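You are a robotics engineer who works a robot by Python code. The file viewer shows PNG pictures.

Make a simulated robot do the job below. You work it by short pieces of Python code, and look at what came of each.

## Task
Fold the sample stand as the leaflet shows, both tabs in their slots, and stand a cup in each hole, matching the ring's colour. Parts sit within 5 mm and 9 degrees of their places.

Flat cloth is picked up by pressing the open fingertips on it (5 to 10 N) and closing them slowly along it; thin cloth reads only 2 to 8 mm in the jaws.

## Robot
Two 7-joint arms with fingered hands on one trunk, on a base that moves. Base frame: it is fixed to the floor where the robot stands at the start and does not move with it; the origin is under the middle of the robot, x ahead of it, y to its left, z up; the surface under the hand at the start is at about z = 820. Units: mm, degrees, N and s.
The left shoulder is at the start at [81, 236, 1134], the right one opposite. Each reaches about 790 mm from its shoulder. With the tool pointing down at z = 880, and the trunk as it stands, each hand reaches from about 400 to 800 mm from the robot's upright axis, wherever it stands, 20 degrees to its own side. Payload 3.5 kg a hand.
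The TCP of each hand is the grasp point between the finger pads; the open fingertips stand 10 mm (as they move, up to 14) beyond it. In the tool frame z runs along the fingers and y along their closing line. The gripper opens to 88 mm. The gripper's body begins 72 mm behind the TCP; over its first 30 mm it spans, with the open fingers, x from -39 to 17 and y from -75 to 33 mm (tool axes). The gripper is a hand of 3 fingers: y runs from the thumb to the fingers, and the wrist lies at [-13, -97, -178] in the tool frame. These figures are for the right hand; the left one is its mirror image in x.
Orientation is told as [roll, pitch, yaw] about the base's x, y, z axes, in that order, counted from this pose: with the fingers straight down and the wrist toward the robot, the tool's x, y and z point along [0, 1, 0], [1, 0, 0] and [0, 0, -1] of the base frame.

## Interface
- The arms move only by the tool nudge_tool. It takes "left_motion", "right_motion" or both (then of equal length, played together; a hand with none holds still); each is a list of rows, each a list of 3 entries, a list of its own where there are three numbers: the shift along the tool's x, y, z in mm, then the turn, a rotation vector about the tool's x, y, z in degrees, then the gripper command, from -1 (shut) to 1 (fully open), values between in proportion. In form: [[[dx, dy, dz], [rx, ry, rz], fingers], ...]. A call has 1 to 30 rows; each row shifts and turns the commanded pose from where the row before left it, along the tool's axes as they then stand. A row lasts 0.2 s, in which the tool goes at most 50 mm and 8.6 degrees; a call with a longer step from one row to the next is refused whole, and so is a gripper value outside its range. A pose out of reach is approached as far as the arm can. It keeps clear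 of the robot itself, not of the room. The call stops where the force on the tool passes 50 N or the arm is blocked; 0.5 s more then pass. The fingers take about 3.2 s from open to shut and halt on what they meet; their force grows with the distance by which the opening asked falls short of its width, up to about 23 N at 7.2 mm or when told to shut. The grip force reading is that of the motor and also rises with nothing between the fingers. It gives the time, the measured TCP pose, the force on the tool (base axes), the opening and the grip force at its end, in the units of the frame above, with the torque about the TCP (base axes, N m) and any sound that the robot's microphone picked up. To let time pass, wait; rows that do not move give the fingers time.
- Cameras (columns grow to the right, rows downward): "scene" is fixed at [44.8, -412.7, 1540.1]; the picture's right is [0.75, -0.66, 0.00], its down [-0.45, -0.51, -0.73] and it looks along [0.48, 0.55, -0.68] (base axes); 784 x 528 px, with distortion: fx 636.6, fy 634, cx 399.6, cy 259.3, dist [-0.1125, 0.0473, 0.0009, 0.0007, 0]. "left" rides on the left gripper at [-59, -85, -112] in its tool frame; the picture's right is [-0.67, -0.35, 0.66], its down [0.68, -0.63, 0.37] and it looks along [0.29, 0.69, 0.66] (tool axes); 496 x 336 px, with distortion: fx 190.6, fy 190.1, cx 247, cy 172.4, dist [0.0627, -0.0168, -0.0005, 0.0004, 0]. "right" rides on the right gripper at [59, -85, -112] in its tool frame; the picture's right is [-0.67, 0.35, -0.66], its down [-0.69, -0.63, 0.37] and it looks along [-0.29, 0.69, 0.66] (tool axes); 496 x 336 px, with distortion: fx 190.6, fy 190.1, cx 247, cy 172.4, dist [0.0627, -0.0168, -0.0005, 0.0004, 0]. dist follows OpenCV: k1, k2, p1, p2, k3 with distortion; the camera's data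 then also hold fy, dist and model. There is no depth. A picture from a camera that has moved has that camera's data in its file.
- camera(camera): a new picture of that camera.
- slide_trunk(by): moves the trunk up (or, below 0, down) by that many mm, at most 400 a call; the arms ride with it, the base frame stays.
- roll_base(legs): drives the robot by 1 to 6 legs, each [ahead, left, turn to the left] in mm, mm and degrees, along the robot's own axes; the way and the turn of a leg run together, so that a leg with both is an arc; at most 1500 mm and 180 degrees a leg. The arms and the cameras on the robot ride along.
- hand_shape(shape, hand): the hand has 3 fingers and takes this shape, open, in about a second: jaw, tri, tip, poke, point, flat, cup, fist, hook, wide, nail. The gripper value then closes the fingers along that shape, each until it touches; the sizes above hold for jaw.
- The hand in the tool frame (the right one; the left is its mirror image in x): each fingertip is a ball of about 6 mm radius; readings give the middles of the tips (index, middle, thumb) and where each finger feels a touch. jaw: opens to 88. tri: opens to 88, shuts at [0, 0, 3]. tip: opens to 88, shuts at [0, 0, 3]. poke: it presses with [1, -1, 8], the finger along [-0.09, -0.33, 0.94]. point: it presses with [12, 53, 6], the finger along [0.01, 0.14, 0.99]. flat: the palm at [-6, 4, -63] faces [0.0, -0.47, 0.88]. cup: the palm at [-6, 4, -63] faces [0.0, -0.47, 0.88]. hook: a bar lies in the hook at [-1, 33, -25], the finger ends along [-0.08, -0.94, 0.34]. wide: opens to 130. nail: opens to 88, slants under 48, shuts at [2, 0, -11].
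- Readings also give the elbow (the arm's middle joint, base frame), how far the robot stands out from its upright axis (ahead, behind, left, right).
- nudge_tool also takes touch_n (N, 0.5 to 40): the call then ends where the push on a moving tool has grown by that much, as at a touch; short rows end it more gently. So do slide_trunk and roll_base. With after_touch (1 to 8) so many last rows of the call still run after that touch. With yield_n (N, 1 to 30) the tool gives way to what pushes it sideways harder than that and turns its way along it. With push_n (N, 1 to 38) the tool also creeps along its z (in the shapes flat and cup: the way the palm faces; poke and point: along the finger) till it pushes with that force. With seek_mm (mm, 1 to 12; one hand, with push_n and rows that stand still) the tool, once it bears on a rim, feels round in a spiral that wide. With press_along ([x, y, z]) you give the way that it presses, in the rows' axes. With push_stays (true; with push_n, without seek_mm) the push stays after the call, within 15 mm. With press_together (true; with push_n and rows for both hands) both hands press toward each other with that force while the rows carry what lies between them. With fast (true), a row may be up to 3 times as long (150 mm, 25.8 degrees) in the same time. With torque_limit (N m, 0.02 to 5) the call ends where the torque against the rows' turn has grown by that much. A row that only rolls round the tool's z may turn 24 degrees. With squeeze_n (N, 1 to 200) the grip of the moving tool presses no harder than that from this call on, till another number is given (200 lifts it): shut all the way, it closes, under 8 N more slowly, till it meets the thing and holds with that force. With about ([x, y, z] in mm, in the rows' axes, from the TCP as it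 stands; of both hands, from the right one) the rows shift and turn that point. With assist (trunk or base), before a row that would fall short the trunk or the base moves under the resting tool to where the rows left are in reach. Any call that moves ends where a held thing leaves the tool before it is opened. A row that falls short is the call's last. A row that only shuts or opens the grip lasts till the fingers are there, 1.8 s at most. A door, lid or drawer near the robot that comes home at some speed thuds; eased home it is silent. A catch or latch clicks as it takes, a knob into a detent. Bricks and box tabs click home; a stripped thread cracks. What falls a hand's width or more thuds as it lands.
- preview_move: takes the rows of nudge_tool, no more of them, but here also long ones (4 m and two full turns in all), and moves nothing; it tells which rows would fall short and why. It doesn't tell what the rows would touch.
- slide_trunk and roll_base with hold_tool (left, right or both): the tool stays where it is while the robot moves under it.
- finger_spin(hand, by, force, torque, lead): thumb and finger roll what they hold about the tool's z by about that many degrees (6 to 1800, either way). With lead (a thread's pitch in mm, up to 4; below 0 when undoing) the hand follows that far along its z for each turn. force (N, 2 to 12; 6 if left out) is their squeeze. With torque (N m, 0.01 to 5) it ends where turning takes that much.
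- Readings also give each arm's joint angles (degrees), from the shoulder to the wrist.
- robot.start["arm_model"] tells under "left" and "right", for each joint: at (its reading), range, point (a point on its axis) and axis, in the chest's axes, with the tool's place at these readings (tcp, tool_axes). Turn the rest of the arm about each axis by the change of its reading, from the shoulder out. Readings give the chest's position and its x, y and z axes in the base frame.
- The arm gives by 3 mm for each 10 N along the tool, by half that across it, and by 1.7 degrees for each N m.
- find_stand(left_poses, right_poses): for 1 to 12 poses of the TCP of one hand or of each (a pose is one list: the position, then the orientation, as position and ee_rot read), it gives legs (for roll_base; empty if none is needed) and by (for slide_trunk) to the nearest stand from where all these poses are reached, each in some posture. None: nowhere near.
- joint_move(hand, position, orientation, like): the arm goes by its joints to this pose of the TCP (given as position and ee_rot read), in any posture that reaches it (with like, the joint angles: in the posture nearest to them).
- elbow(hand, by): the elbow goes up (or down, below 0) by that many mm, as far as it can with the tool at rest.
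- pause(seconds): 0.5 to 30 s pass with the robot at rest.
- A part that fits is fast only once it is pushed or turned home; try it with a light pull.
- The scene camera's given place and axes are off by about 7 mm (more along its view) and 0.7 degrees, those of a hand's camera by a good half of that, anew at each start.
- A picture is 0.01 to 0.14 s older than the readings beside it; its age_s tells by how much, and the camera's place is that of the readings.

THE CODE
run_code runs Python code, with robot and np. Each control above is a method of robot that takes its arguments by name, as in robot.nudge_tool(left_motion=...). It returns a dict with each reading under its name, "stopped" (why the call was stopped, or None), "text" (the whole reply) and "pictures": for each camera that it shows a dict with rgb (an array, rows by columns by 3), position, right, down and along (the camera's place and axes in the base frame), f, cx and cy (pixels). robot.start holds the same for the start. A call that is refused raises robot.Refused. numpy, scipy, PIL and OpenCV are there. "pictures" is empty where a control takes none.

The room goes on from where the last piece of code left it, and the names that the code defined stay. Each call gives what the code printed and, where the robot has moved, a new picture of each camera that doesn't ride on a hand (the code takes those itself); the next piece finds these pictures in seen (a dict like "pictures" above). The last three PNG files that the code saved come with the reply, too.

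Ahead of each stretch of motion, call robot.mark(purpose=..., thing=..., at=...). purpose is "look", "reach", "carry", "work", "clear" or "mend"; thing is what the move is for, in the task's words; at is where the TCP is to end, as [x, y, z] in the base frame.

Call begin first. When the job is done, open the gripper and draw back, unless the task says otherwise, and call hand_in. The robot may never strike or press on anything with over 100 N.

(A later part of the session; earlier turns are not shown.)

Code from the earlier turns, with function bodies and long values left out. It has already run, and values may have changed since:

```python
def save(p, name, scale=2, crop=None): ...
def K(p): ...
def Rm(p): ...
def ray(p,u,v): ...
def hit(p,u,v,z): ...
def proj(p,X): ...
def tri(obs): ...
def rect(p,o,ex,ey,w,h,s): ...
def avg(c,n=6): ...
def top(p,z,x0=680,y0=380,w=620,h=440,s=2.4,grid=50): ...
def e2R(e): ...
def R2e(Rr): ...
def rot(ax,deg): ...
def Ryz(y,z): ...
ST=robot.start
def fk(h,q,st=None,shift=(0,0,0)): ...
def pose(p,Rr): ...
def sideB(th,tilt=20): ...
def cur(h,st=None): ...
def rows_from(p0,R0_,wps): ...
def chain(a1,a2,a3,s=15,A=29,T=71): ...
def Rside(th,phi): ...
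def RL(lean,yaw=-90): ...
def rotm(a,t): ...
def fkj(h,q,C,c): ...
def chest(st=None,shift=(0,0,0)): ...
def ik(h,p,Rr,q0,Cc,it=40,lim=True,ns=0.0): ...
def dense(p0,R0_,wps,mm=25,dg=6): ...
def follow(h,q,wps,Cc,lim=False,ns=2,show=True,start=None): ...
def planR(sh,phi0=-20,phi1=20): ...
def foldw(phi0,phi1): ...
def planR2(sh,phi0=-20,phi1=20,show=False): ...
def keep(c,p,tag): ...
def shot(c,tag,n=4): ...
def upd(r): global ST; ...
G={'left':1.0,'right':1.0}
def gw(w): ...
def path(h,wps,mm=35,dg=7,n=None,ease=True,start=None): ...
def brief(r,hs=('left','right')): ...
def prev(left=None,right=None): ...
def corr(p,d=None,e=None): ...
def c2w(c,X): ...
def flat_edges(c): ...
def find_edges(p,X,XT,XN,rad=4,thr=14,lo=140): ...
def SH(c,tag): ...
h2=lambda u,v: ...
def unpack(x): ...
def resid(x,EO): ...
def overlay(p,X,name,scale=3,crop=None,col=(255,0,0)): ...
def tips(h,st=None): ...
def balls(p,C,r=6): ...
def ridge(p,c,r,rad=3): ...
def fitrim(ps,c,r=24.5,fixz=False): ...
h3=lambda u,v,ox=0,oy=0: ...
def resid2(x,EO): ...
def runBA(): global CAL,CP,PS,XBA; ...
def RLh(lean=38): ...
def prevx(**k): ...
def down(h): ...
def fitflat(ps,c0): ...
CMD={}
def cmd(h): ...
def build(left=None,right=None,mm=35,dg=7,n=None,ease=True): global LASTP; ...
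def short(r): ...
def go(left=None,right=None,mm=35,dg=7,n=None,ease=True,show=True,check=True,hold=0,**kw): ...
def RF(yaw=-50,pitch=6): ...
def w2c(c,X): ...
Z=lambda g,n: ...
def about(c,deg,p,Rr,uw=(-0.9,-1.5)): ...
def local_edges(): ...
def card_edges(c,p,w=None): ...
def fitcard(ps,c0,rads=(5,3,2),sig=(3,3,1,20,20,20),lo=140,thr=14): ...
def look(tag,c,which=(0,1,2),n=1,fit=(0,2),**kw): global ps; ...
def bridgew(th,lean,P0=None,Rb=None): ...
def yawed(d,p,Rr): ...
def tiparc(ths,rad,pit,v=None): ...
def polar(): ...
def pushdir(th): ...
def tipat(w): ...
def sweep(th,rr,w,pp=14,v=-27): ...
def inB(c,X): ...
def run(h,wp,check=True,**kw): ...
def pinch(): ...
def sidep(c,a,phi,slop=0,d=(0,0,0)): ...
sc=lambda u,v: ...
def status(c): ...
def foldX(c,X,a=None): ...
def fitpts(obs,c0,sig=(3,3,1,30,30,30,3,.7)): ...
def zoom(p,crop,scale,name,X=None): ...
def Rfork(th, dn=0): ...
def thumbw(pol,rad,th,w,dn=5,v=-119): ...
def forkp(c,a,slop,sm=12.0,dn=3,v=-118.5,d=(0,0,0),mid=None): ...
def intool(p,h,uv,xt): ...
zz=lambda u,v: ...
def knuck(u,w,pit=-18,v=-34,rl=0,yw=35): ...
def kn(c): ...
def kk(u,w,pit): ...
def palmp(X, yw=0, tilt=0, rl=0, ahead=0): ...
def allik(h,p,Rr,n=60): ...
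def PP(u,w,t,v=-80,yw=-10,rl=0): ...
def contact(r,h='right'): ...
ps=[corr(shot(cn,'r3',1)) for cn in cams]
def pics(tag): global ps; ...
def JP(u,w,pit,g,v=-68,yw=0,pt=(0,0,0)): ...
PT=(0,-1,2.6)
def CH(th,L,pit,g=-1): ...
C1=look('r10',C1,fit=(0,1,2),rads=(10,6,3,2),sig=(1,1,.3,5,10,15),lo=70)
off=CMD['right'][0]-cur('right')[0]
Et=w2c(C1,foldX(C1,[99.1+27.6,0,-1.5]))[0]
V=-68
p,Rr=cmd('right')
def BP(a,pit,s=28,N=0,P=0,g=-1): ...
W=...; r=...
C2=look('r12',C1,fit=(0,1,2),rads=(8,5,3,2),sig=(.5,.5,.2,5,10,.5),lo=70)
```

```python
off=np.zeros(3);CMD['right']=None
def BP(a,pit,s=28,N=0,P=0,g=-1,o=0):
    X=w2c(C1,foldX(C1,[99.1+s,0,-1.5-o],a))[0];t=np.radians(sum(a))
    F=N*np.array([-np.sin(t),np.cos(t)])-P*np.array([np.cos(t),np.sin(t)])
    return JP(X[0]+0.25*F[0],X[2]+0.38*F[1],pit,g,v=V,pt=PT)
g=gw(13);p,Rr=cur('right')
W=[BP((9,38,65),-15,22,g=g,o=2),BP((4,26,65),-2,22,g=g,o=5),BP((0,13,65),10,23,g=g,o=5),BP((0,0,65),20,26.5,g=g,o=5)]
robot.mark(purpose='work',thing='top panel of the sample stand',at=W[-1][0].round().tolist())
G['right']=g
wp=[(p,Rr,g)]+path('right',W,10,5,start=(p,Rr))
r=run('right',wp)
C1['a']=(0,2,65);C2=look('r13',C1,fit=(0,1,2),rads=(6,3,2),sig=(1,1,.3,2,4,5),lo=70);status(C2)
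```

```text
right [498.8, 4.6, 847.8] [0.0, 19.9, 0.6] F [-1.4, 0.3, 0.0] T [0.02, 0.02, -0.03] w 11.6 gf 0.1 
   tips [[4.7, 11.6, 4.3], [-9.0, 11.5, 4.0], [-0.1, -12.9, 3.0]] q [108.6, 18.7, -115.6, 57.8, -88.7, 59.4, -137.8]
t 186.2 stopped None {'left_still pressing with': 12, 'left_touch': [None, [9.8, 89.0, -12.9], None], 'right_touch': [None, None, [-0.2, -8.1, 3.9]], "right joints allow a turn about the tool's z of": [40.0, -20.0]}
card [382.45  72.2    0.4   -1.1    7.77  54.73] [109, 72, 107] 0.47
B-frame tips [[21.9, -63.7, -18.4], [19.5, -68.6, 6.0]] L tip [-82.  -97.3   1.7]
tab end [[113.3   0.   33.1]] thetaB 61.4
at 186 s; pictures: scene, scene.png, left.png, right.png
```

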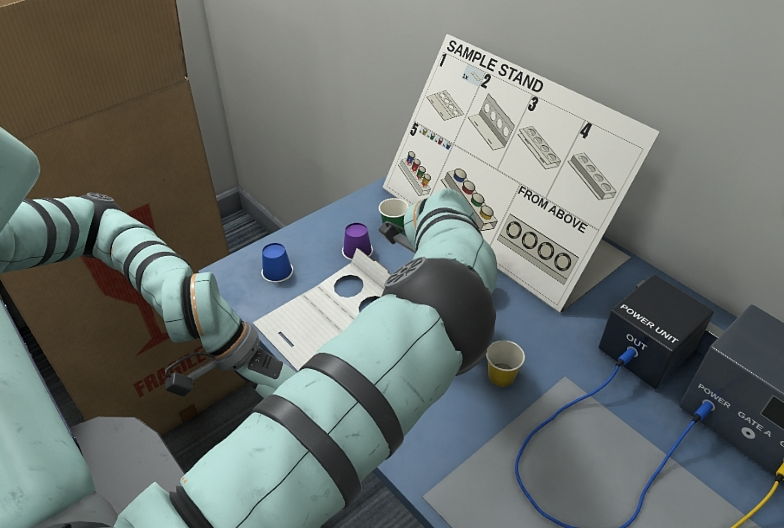

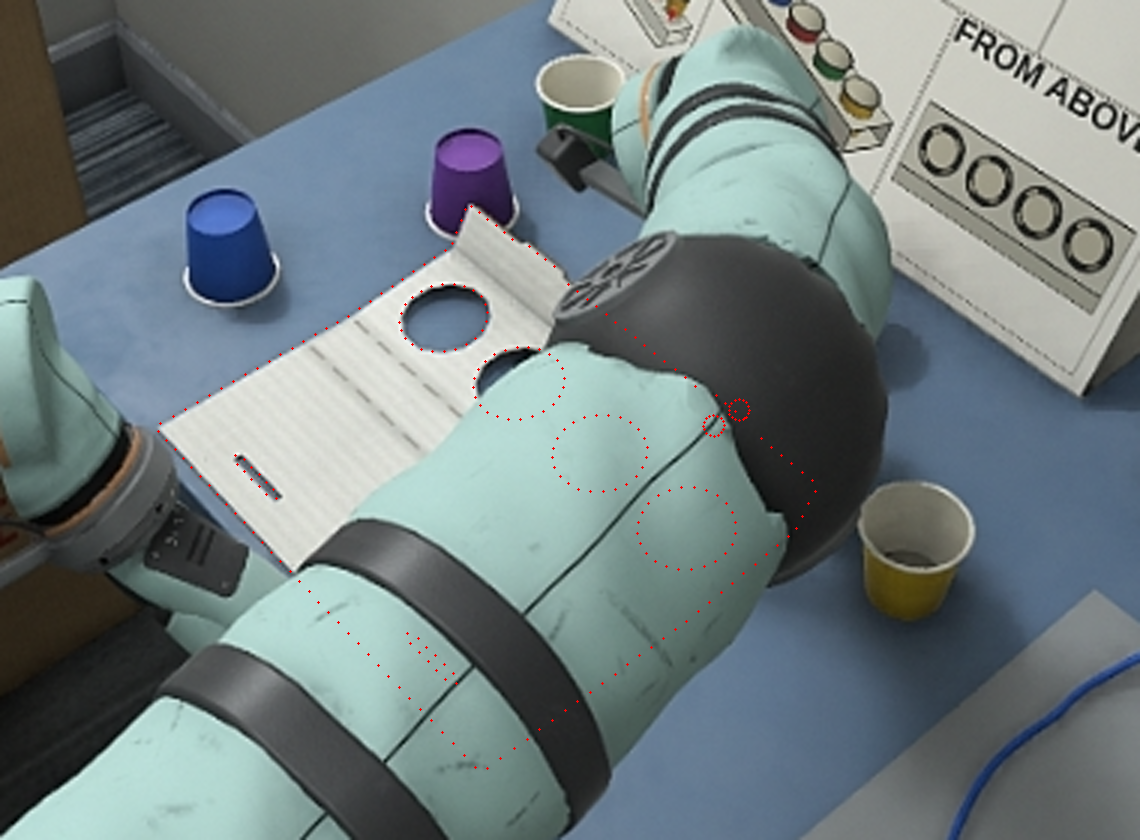

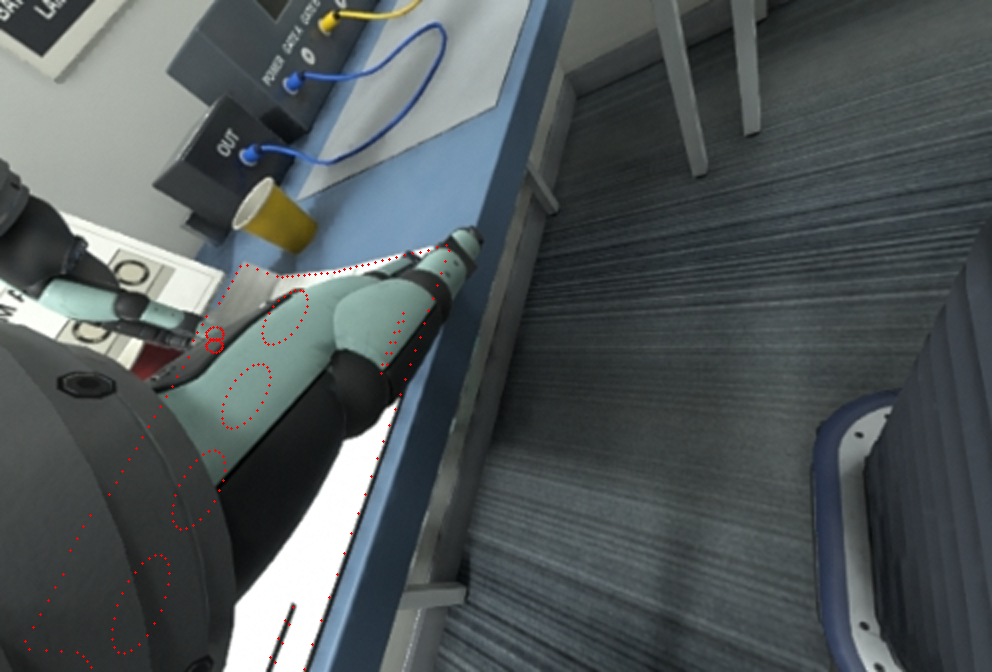

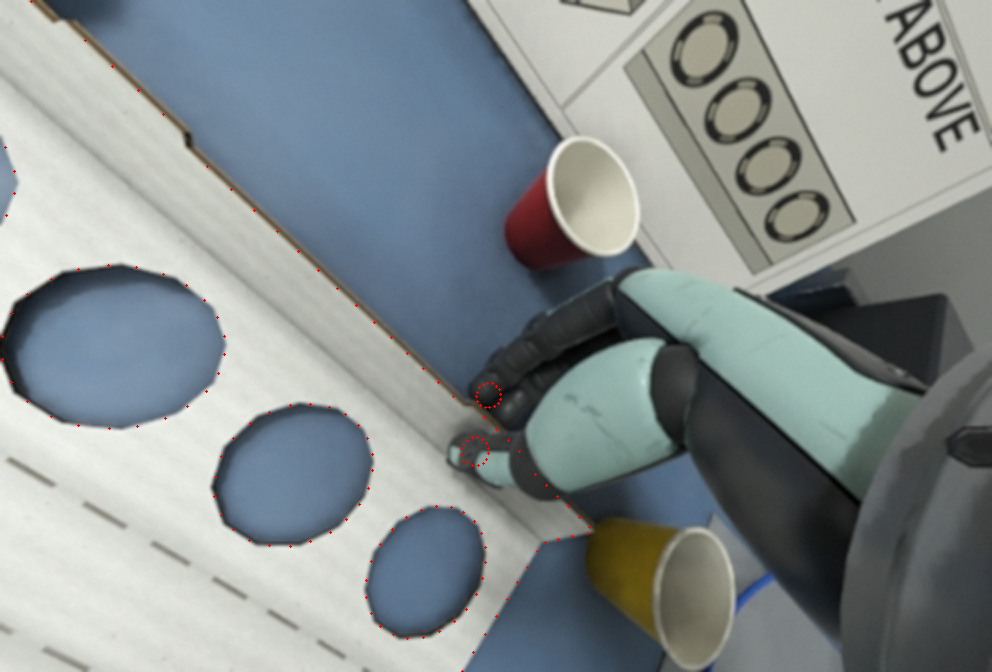

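```python
off=CMD['right'][0]-cur('right')[0];print(off)
C1.update(x0=382.6,y0=71.7,psi=.5)
TH_=np.array(ST['right_fingertips'][2])
r=go(right=[JP(110.8,24.3,26,gw(13),v=-68,pt=TH_)],mm=4,dg=2,touch_n=11,hold=2)
C1['a']=(0,1,52);C2=look('r14',C1,fit=(0,1,2),which=(2,),rads=(6,3,2),sig=(1,1,.3,2,4,5),lo=70);status(C2)
```

```text
[ 1.39549951  0.01813205 -2.12111324]
right [507.1, 5.2, 841.2] [-0.2, 26.0, 0.5] F [-0.9, 0.6, 0.9] T [0.01, 0.02, -0.03] w 12.0 gf 0.1 
   tips [[4.7, 11.6, 4.3], [-9.0, 11.5, 4.0], [-0.1, -12.9, 3.0]] q [104.5, 13.1, -113.3, 41.5, -83.1, 69.5, -154.5]
t 187.8 stopped None {'left_mean force': [-1.44, 1.26, 11.6], 'left_still pressing with': 12, 'left_touch': [None, [9.3, 90.1, -14.1], None], 'right_mean force': [-0.36, -0.32, 0.63], 'right_touch': [None, None, [-0.2, -8.3, 4.2]], "right joints allow a turn about the tool's z of": [20.0, -10.0]}
card [383.61  71.45   0.48   0.84  -0.58  47.28] [123, 66, 105] 0.44
B-frame tips [[29.1, -62.6, -17.3], [23.4, -67.4, 6.6]] L tip [-82.9 -96.4   2.7]
tab end [[119.8   0.   21.8]] thetaB 47.5
at 188 s; pictures: scene, right.png
```

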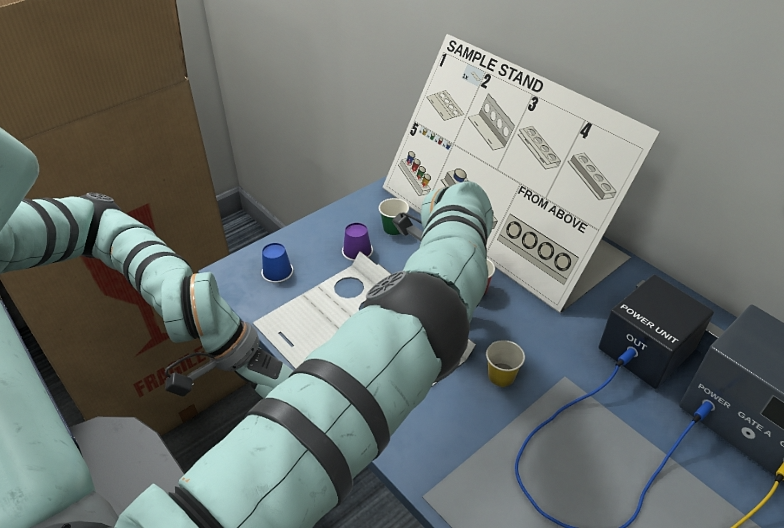

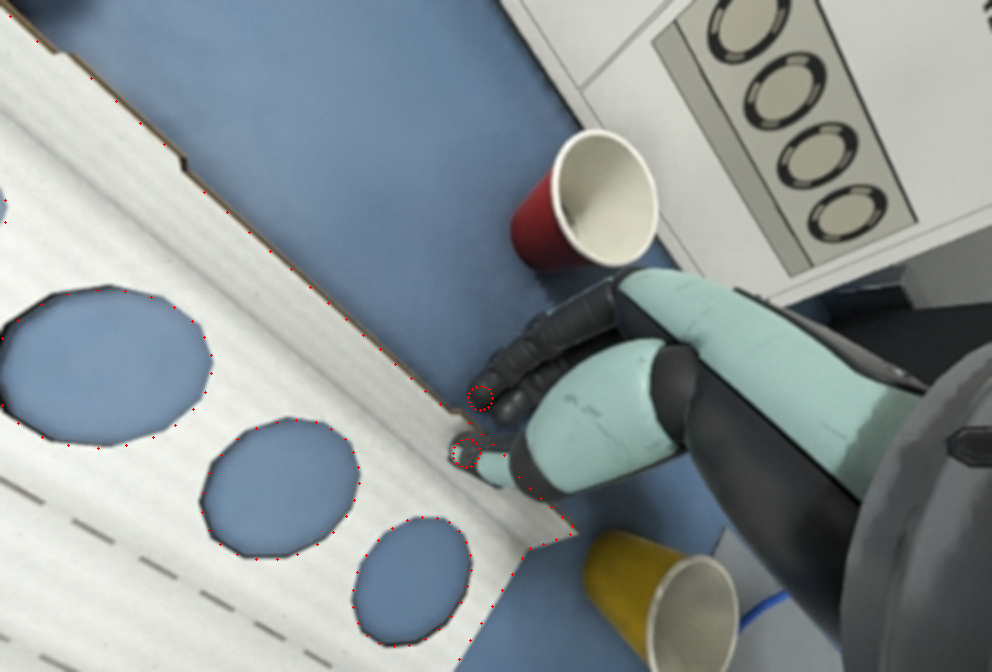

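```python
p,Rr=cmd('right')
wp=[(p+Rr@np.array([0,-d,-e]),Rr,-1) for d,e in((3,.6),(6,1.2),(8,1.6),(8,1.6),(8,1.6))]
r=run('right',wp)
C1.update(x0=383.4,y0=71.5,psi=.5);C1['a']=(0,0,50);print(inB(C1,tips('right')).round(1))
if r['right_gripper_force']>15:
    off=CMD['right'][0]-cur('right')[0];print(off)
    p,Rr=cur('right');X=w2c(C1,p+Rr@PT)[0];S=np.hypot(X[0]-99.1,X[2]+1.5);print(X,S)
    robot.mark(purpose='work',thing='third crease of the sample stand',at=BP((0,0,150),-18)[0].round().tolist())
    W=[BP((0,0,65),17,S,N=3,P=3),BP((0,0,82),5,S,N=6,P=5),BP((0,0,100),-6,S,N=9,P=6)]
    r=go(right=W,mm=6,dg=5,hold=3)
    C1['a']=(0,0,98);C2=look('r15',C1,fit=(0,1,2),rads=(6,3,2),sig=(2,2,.5,1,1,10),lo=70);status(C2)
```

```text
right [501.9, 4.1, 847.9] [-0.2, 26.0, 0.5] F [-1.3, -0.4, -0.4] T [-0.04, 0.05, -0.01] w 0.0 gf 23.3 
   tips [[5.4, -0.4, 3.2], [-7.8, 0.7, 1.8], [-0.1, -8.1, 2.0]] q [105.9, 15.0, -113.4, 46.3, -83.6, 68.4, -151.5]
t 189.3 stopped None {'left_mean force': [-0.96, 0.44, 11.05], 'left_still pressing with': 12, 'left_touch': [None, [8.9, 89.1, -14.5], None], 'right_mean force': [-1.2, -0.18, 0.07], 'right_touch': [[4.9, -3.4, 2.1], [-8.8, -3.6, 1.9], [0.7, -6.4, 2.1]], "right joints allow a turn about the tool's z of": [30.0, -10.0]}
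[[ 29.  -63.    2.1]
 [ 30.6 -76.2   1.3]
 [ 28.3 -68.5   9.8]]
[-0.09583403  0.74364718 -0.5610382 ]
[115.86876731 -68.44060376  22.82787982] 29.547204494428858
right [477.8, 4.2, 852.5] [0.2, -6.1, 0.4] F [6.8, 1.7, 1.9] T [-0.04, -0.11, -0.05] w 0.0 gf 22.9 
   tips [[5.0, 1.2, 3.1], [-8.4, 1.1, 3.1], [0.8, -9.7, 1.7]] q [120.2, 19.8, -128.7, 90.1, -137.4, 51.0, -71.2]
t 192.0 stopped None {'left_mean force': [-3.03, 0.34, 12.67], 'left_still pressing with': 12, 'left_touch': [None, [8.8, 89.0, -13.3], None], 'right_mean force': [7.21, 1.43, 2.0], 'right_touch': [[4.5, -1.6, 3.9], [-7.1, -1.7, 3.7], [1.1, -5.2, 0.9]], "right joints allow a turn about the tool's z of": [80.0, -130.0]}
card [381.29  72.36   0.76   0.12   1.96 103.55] [83, 56, 104] 0.49
B-frame tips [[24.8, -64.4, -5.0], [28.0, -68.6, 5.6]] L tip [-82.3 -97.4   1.4]
tab end [[90.8 -0.  30.6]] thetaB 105.6
at 192 s; pictures: scene, scene.png, left.png, right.png
```

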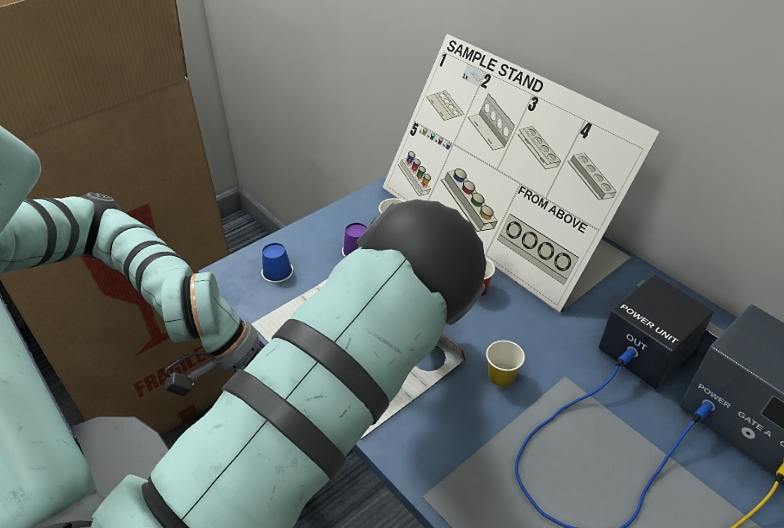

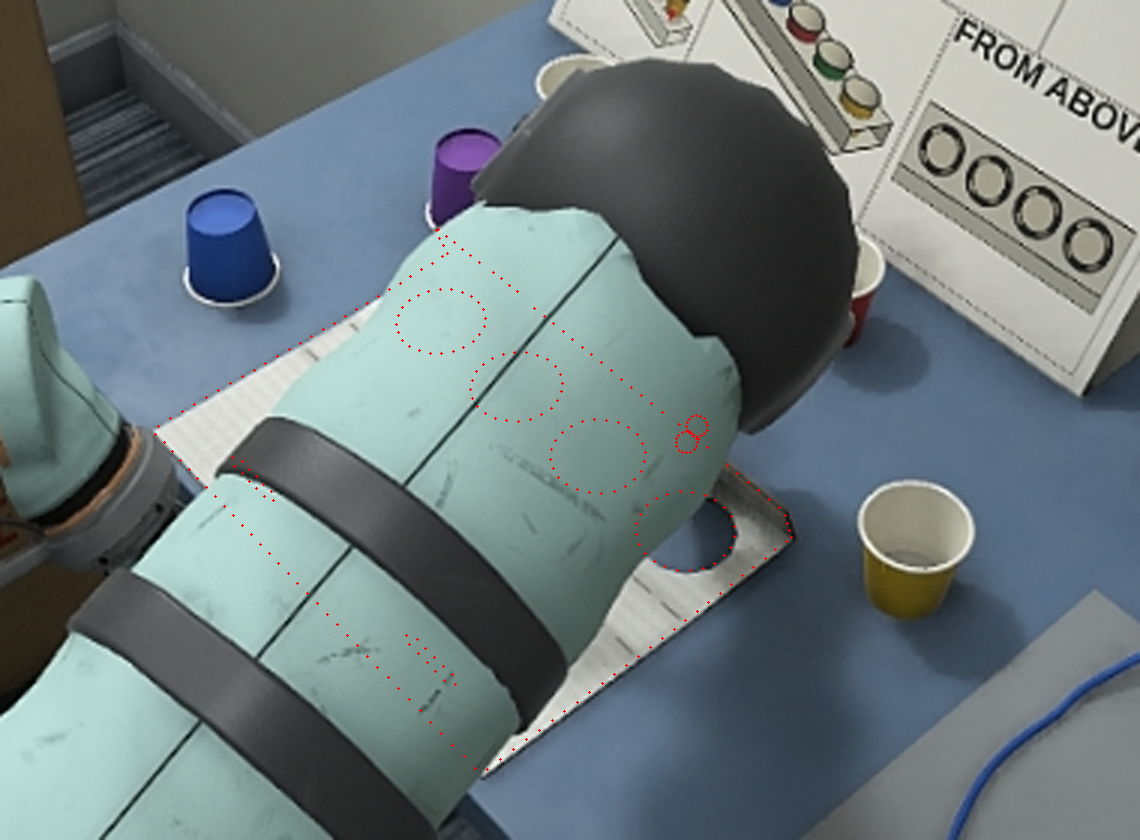

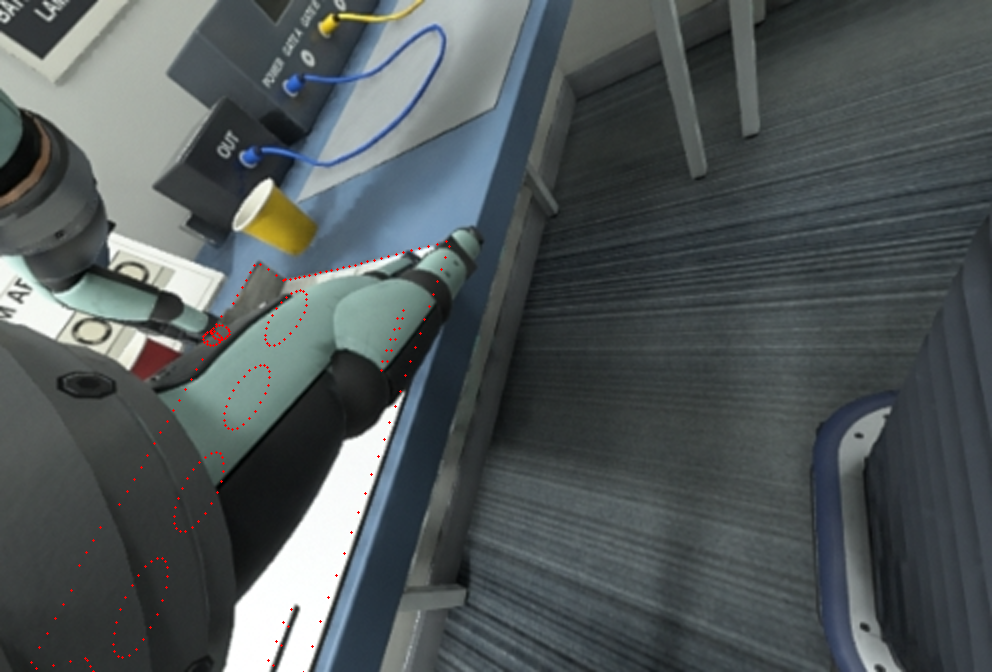

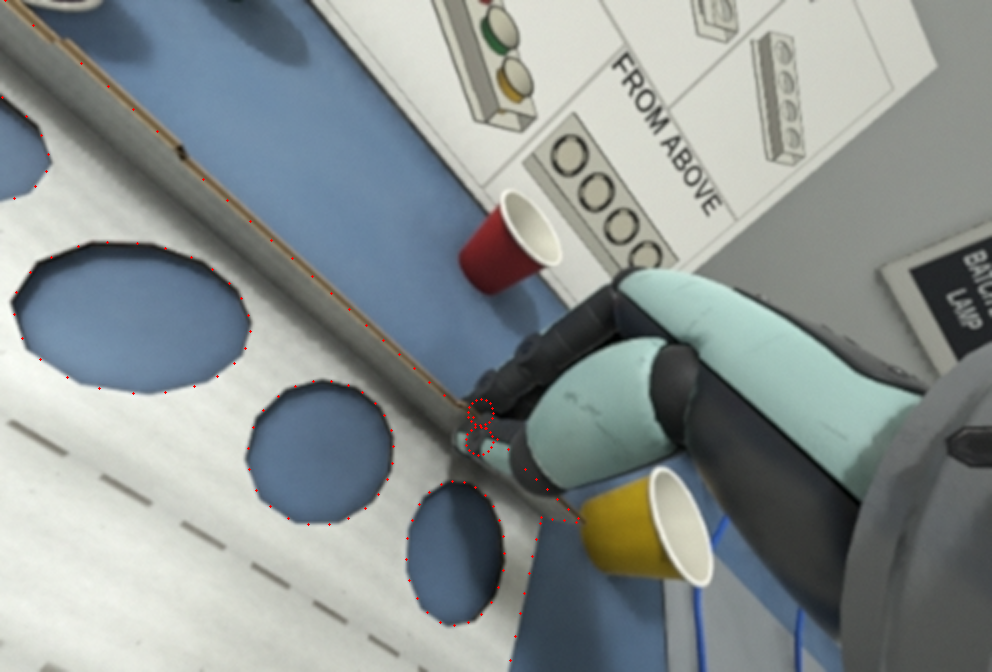

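```python
C1.update(x0=382.0,y0=71.8,psi=.6);PT=(0,-4.3,2.4);S=26.5
W=[BP((0,0,118),-14,S,N=10,P=3),BP((0,0,135),-19,S,N=11,P=4),BP((0,0,151),-21,S,N=12,P=4)]
r=go(right=W,mm=5,dg=4,hold=3)
C1['a']=(0,0,148);C2=look('r16',C1,fit=(0,1,2),rads=(6,3,2),sig=(2,2,.5,1,1,8),lo=70);status(C2)
p,Rr=cur('right');print(w2c(C1,p+Rr@PT),w2c(C1,tips('right')).round(1))
```

```text
right [461.8, 4.1, 842.1] [0.5, -21.9, 0.3] F [9.7, 0.2, 19.4] T [0.01, -0.32, -0.04] w 0.0 gf 22.6 
   tips [[4.5, 1.6, 2.7], [-5.8, 3.6, 4.0], [0.8, -9.7, 1.7]] q [120.5, 12.5, -134.9, 97.3, -163.8, 69.8, -50.4]
t 194.1 stopped None {'left_mean force': [-3.66, -0.84, 11.92], 'left_still pressing with': 12, 'left_touch': [None, [8.1, 88.8, -13.4], None], 'right_mean force': [8.75, 0.14, 18.73], 'right_touch': [[4.9, -0.9, 4.2], [-3.0, 2.6, 9.5], [0.9, -6.2, -1.3]], "right joints allow a turn about the tool's z of": [300.0, 0.0]}
card [377.12  72.45   1.8    0.03   0.1  140.19] [84, 53, 66] 0.81
B-frame tips [[22.5, -66.5, -5.2], [28.8, -69.9, 4.3]] L tip [-82.3 -96.4   2.4]
tab end [[75.5 -0.  18.2]] thetaB 140.3
[[ 75.99227751 -68.49478994  15.09578927]] [[ 81.6 -64.   17.1]
 [ 83.9 -74.3  16.5]
 [ 70.7 -67.7  13.7]]
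at 194 s; pictures: scene, scene.png, left.png, right.png
```

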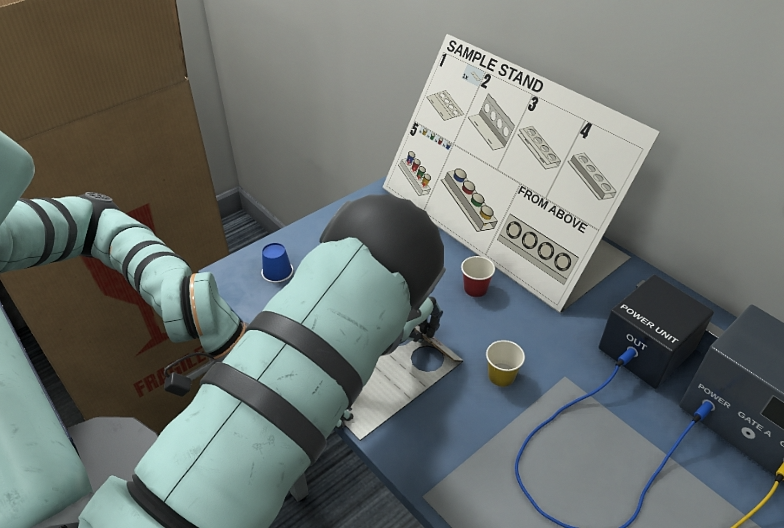

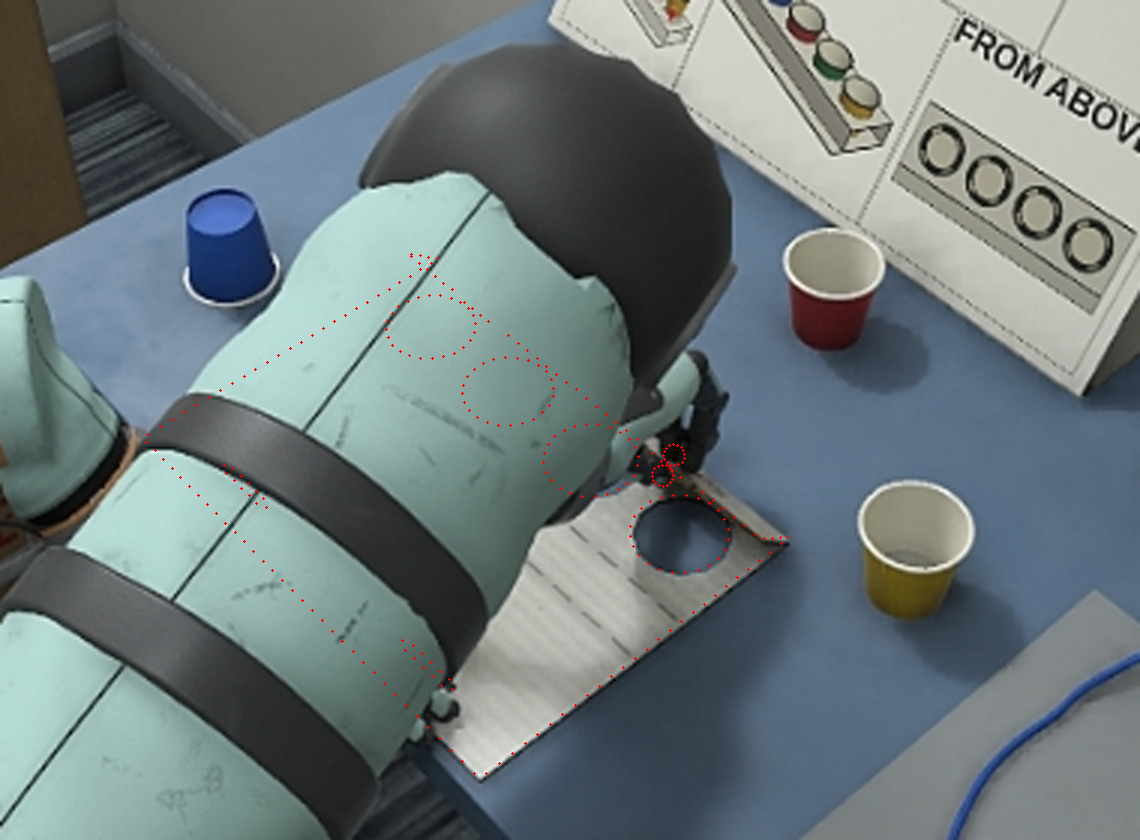

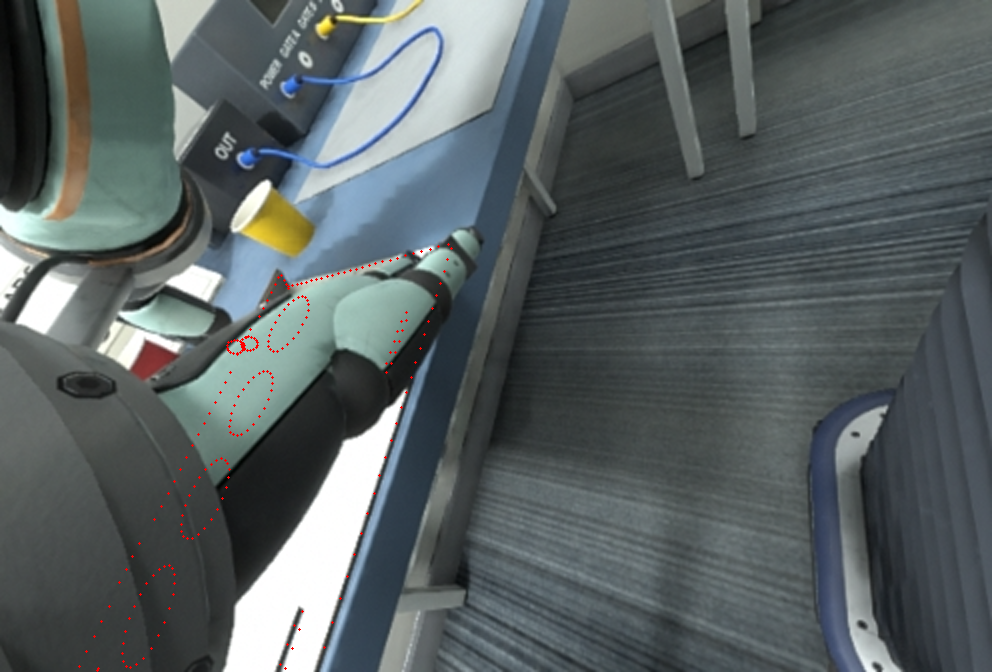

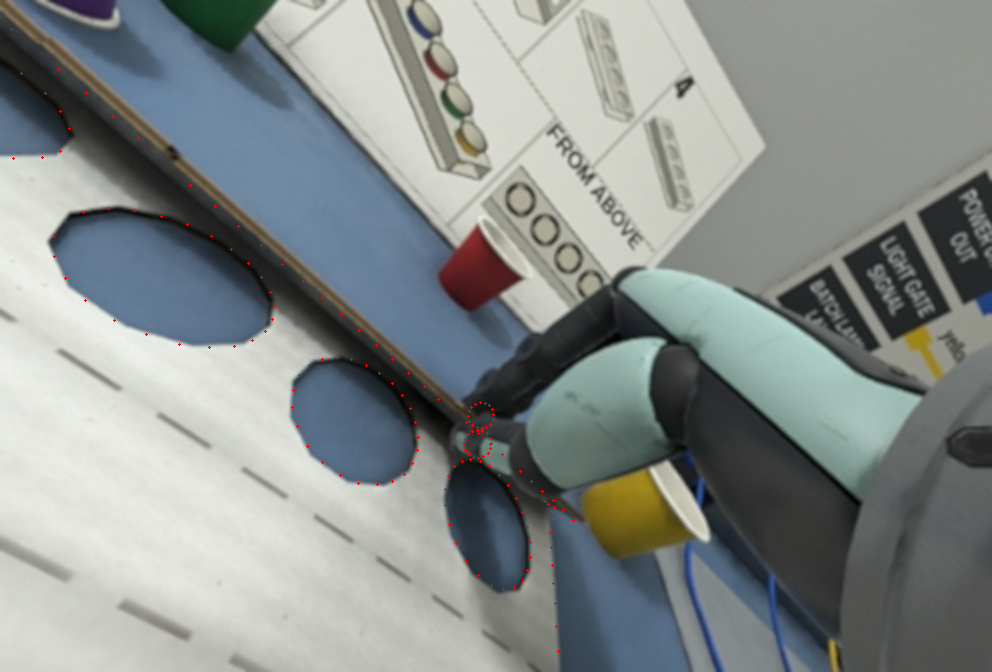

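```python
obs=[(ps[1],[126.7,-130,-3],h2(279,270)),(ps[0],[99,-130,-1.5],sc(789,543)),(ps[0],[126.7,-130,-3],sc(767,540)),(ps[0],[-91.3,-130,0],sc(481,778)),(ps[2],[126.7,-130,-1.5],h2(583,521)),(ps[2],[128,54,-1.5],h2(173,152))]
C3=fitpts(obs,C2,sig=(1,1,.5,.3,.3,30,.1,.3))
p,Rr=cmd('right')
r=go(right=[(p+[-2,0,-6],Rr,-1)],mm=2.5,hold=3)
pics('r17')
```

```text
pts [376.9  72.2   1.7   0.1   0.1 138.5   0.    0. ] [-1.8  0.4 -0.4 -0.7 -1.8 -0.7 -0.7  0.5 -0.2 -0.5  0.1  2.8]
right [460.7, 4.4, 839.0] [0.5, -22.3, 0.2] F [6.4, -0.8, 24.9] T [0.01, -0.42, -0.06] w 0.0 gf 22.9 
   tips [[5.0, 0.7, 3.4], [-5.6, 4.5, 3.2], [1.0, -10.6, 1.6]] q [120.1, 12.0, -135.1, 97.2, -164.3, 70.4, -50.0]
t 195.8 stopped None {'left_mean force': [-3.48, -0.99, 11.53], 'left_still pressing with': 12, 'left_touch': [None, [10.0, 88.7, -12.6], None], 'right_mean force': [6.73, -1.14, 25.27], 'right_touch': [[5.3, -1.4, 4.1], [-1.5, 2.6, 8.0], [1.2, -9.2, -0.6]], "right joints allow a turn about the tool's z of": [300.0, 0.0]}
at 196 s; pictures: scene, scene.png, left.png, right.png
```

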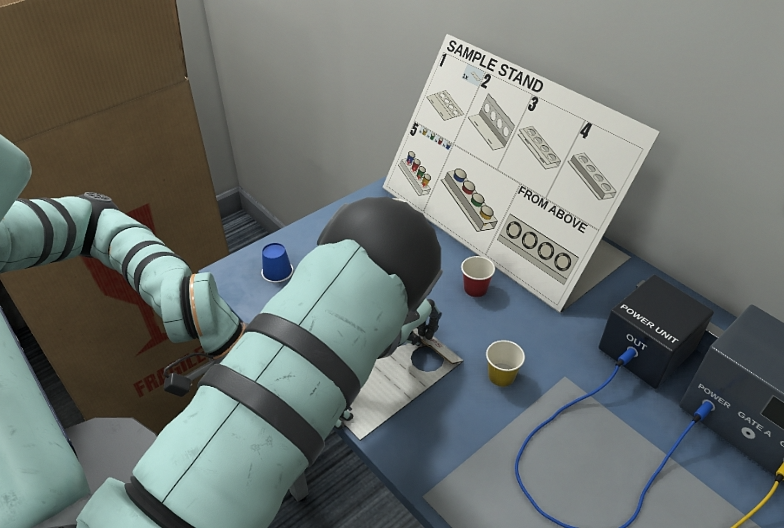

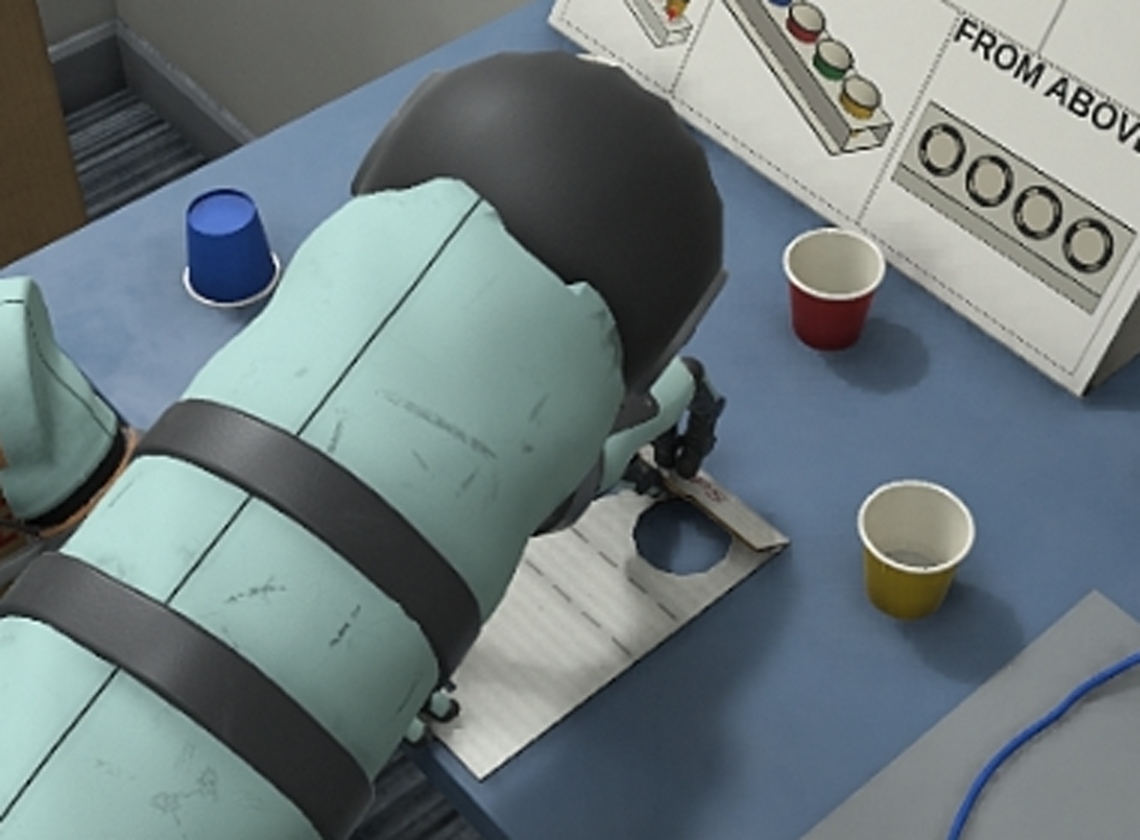

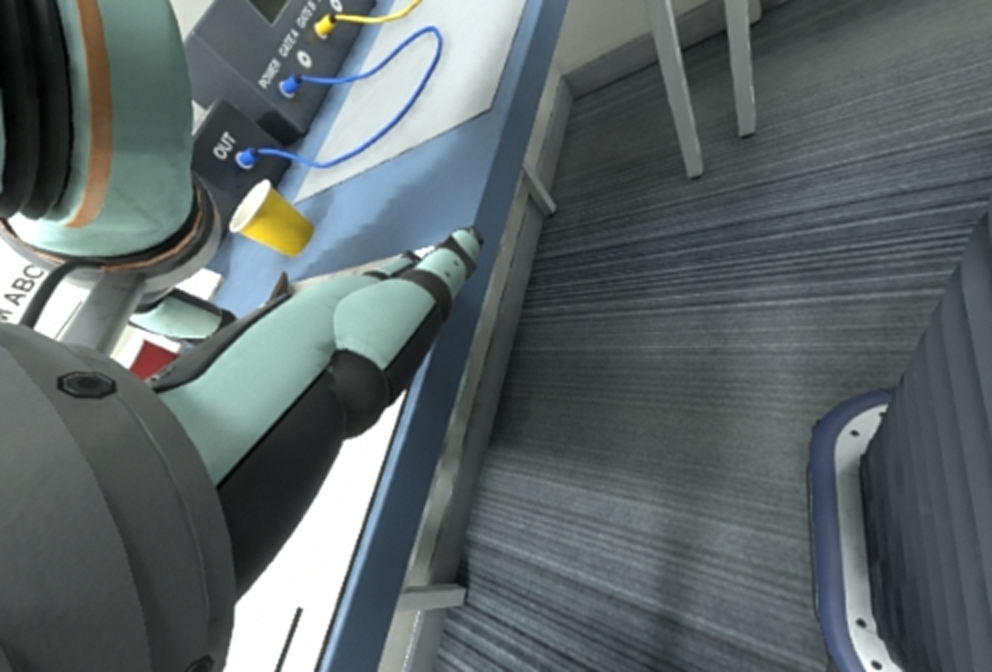

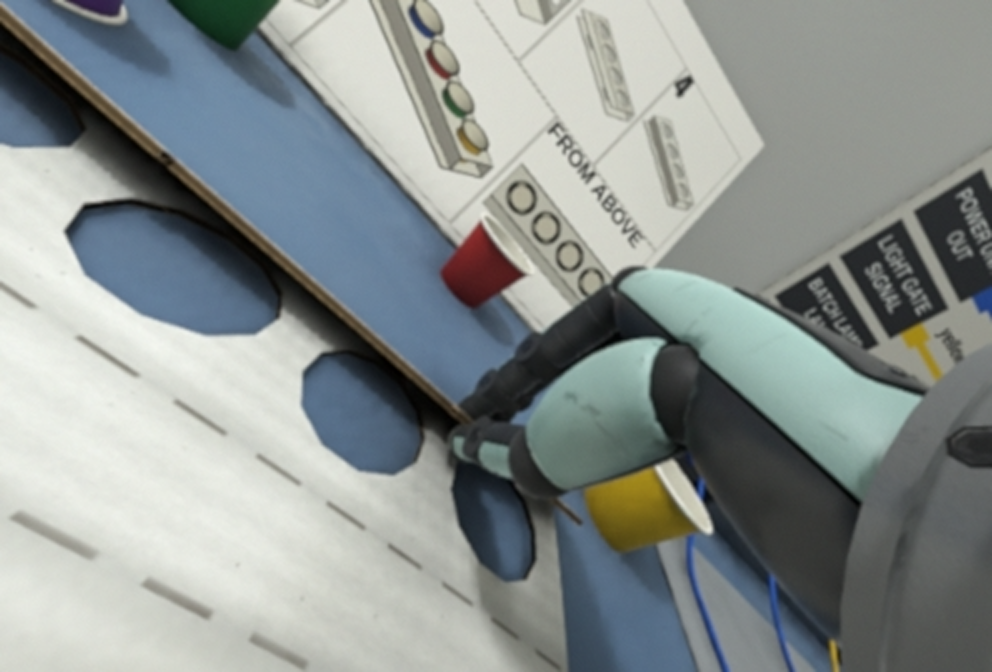

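```python
C1.update(x0=378.3,y0=72.2,psi=1.4);V=-69
W=[BP((0,0,135),-21,S,N=8),BP((0,0,115),-16,S,N=4),BP((2,2,92),-10,S),BP((14,9,87),-16,S),BP((28,18,86),-22,S),BP((44,28,86),-25,S)]
robot.mark(purpose='work',thing='top panel of the sample stand',at=W[-1][0].round().tolist())
r=go(right=W,mm=10,dg=5,hold=1)
C1['a']=(44,28,80);C2=look('r18',C1,fit=(0,1,2),rads=(6,3,2),sig=(2,2,.7,8,8,8),lo=70);status(C2)
```

```text
right [397.0, 5.2, 925.9] [-0.2, -25.5, 1.3] F [2.2, -0.1, 2.9] T [0.02, -0.13, -0.01] w 0.0 gf 22.8 
   tips [[5.0, -0.1, 3.5], [-6.2, 1.9, 3.5], [0.9, -10.2, 1.6]] q [136.5, 15.4, -131.5, 118.0, -162.4, 80.3, -48.1]
t 199.3 stopped None {'left_still pressing with': 12, 'left_touch': [None, [8.3, 88.1, -14.4], None], 'right_touch': [[4.6, -2.4, 3.6], [-3.9, -2.0, 6.2], [0.7, -6.9, 0.1]], "right joints allow a turn about the tool's z of": [290.0, 0.0]}
card [378.46  71.02   1.15  20.63  65.44  45.36] [95, 74, 63] 0.27
B-frame tips [[23.1, -61.2, -3.9], [27.7, -65.3, 5.3]] L tip [-81.  -95.6   3.5]
tab end [[ 10.8   0.  102.6]] thetaB 131.4
at 199 s; pictures: scene, scene.png, left.png, right.png
```

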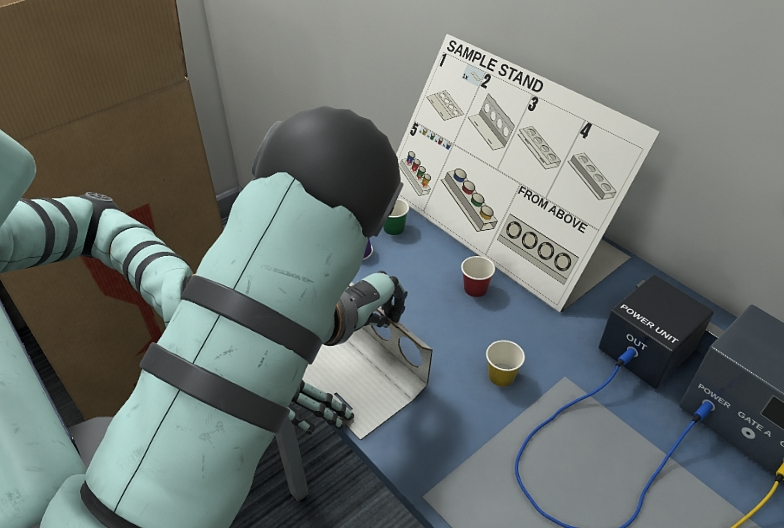

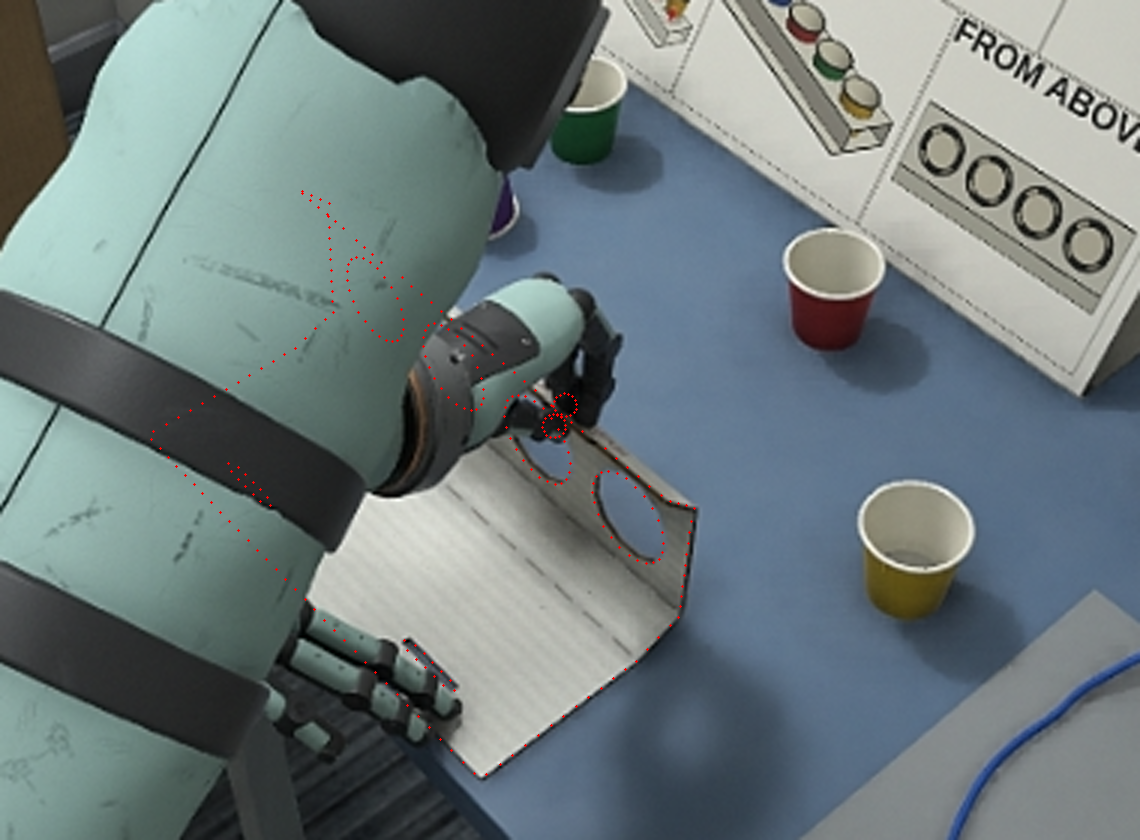

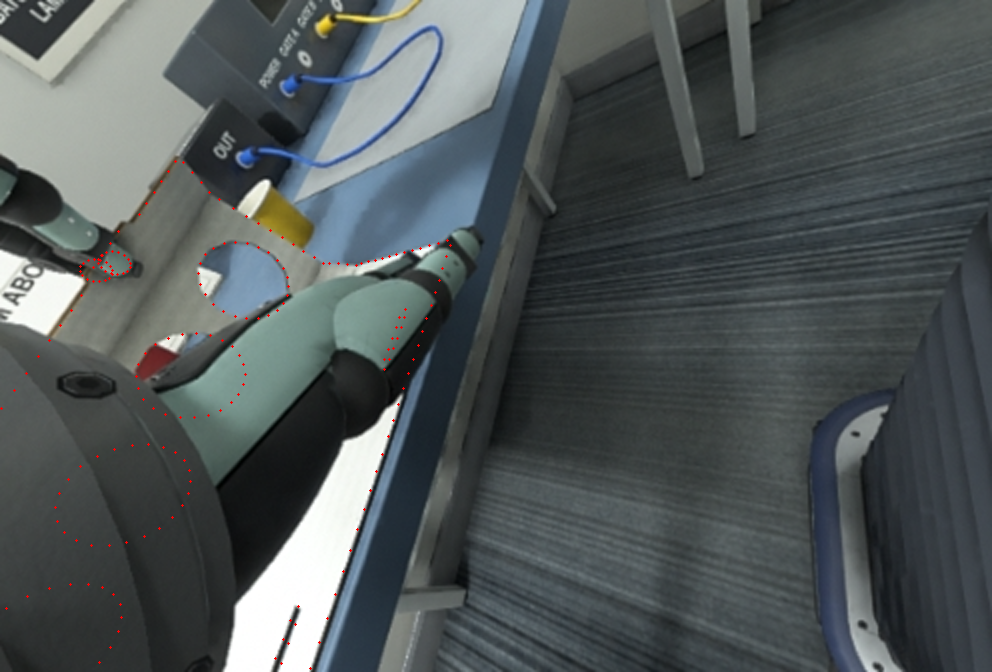

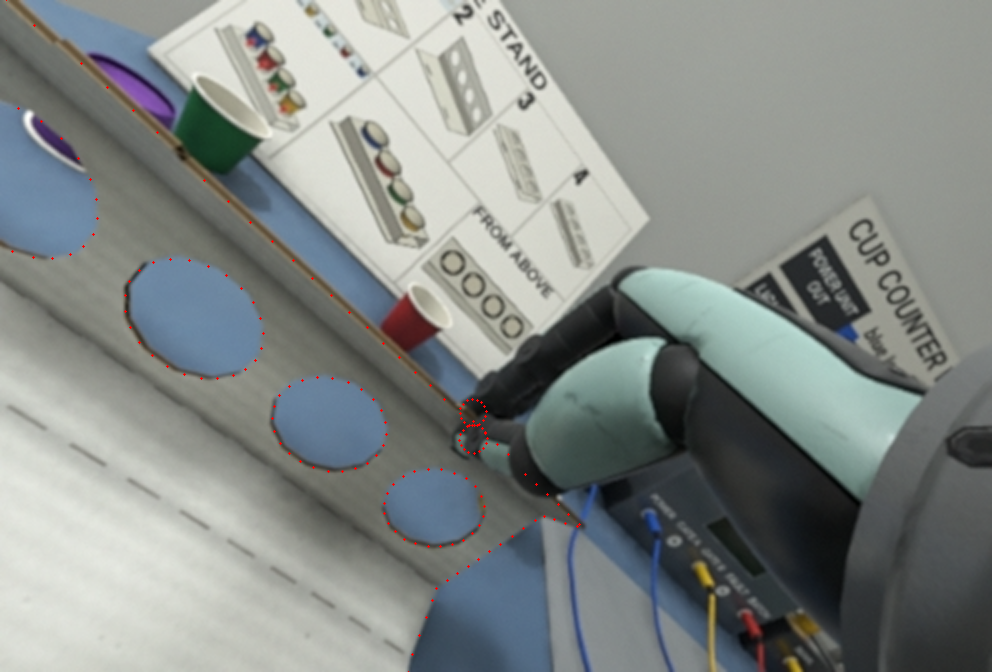

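```python
C1.update({k:C2[k] for k in('x0','y0','psi','a')})
p,Rr=cmd('right');g=gw(30)
p2=p+Rr@np.array([0,4,-22.])
robot.mark(purpose='clear',thing='right tab of the sample stand',at=p2.round().tolist())
r=run('right',[(p,Rr,gw(12)),(p+.3*(p2-p),Rr,g),(p+.7*(p2-p),Rr,g),(p2,Rr,g)])
pics('r19')
```

```text
right [393.9, 2.4, 944.7] [-0.1, -25.2, 1.4] F [-0.5, 0.4, -0.3] T [-0.02, 0.01, 0.01] w 28.6 gf 0.1 
   tips [[4.7, 20.7, 3.3], [-8.5, 20.8, 2.7], [-0.2, -21.4, 3.6]] q [139.4, 17.8, -130.2, 120.3, -160.0, 79.2, -49.6]
t 201.4 stopped None {'left_still pressing with': 12, 'left_touch': [None, [10.4, 88.7, -14.4], None], "right joints allow a turn about the tool's z of": [290.0, 0.0]}
at 201 s; pictures: scene, scene.png, left.png, right.png
```

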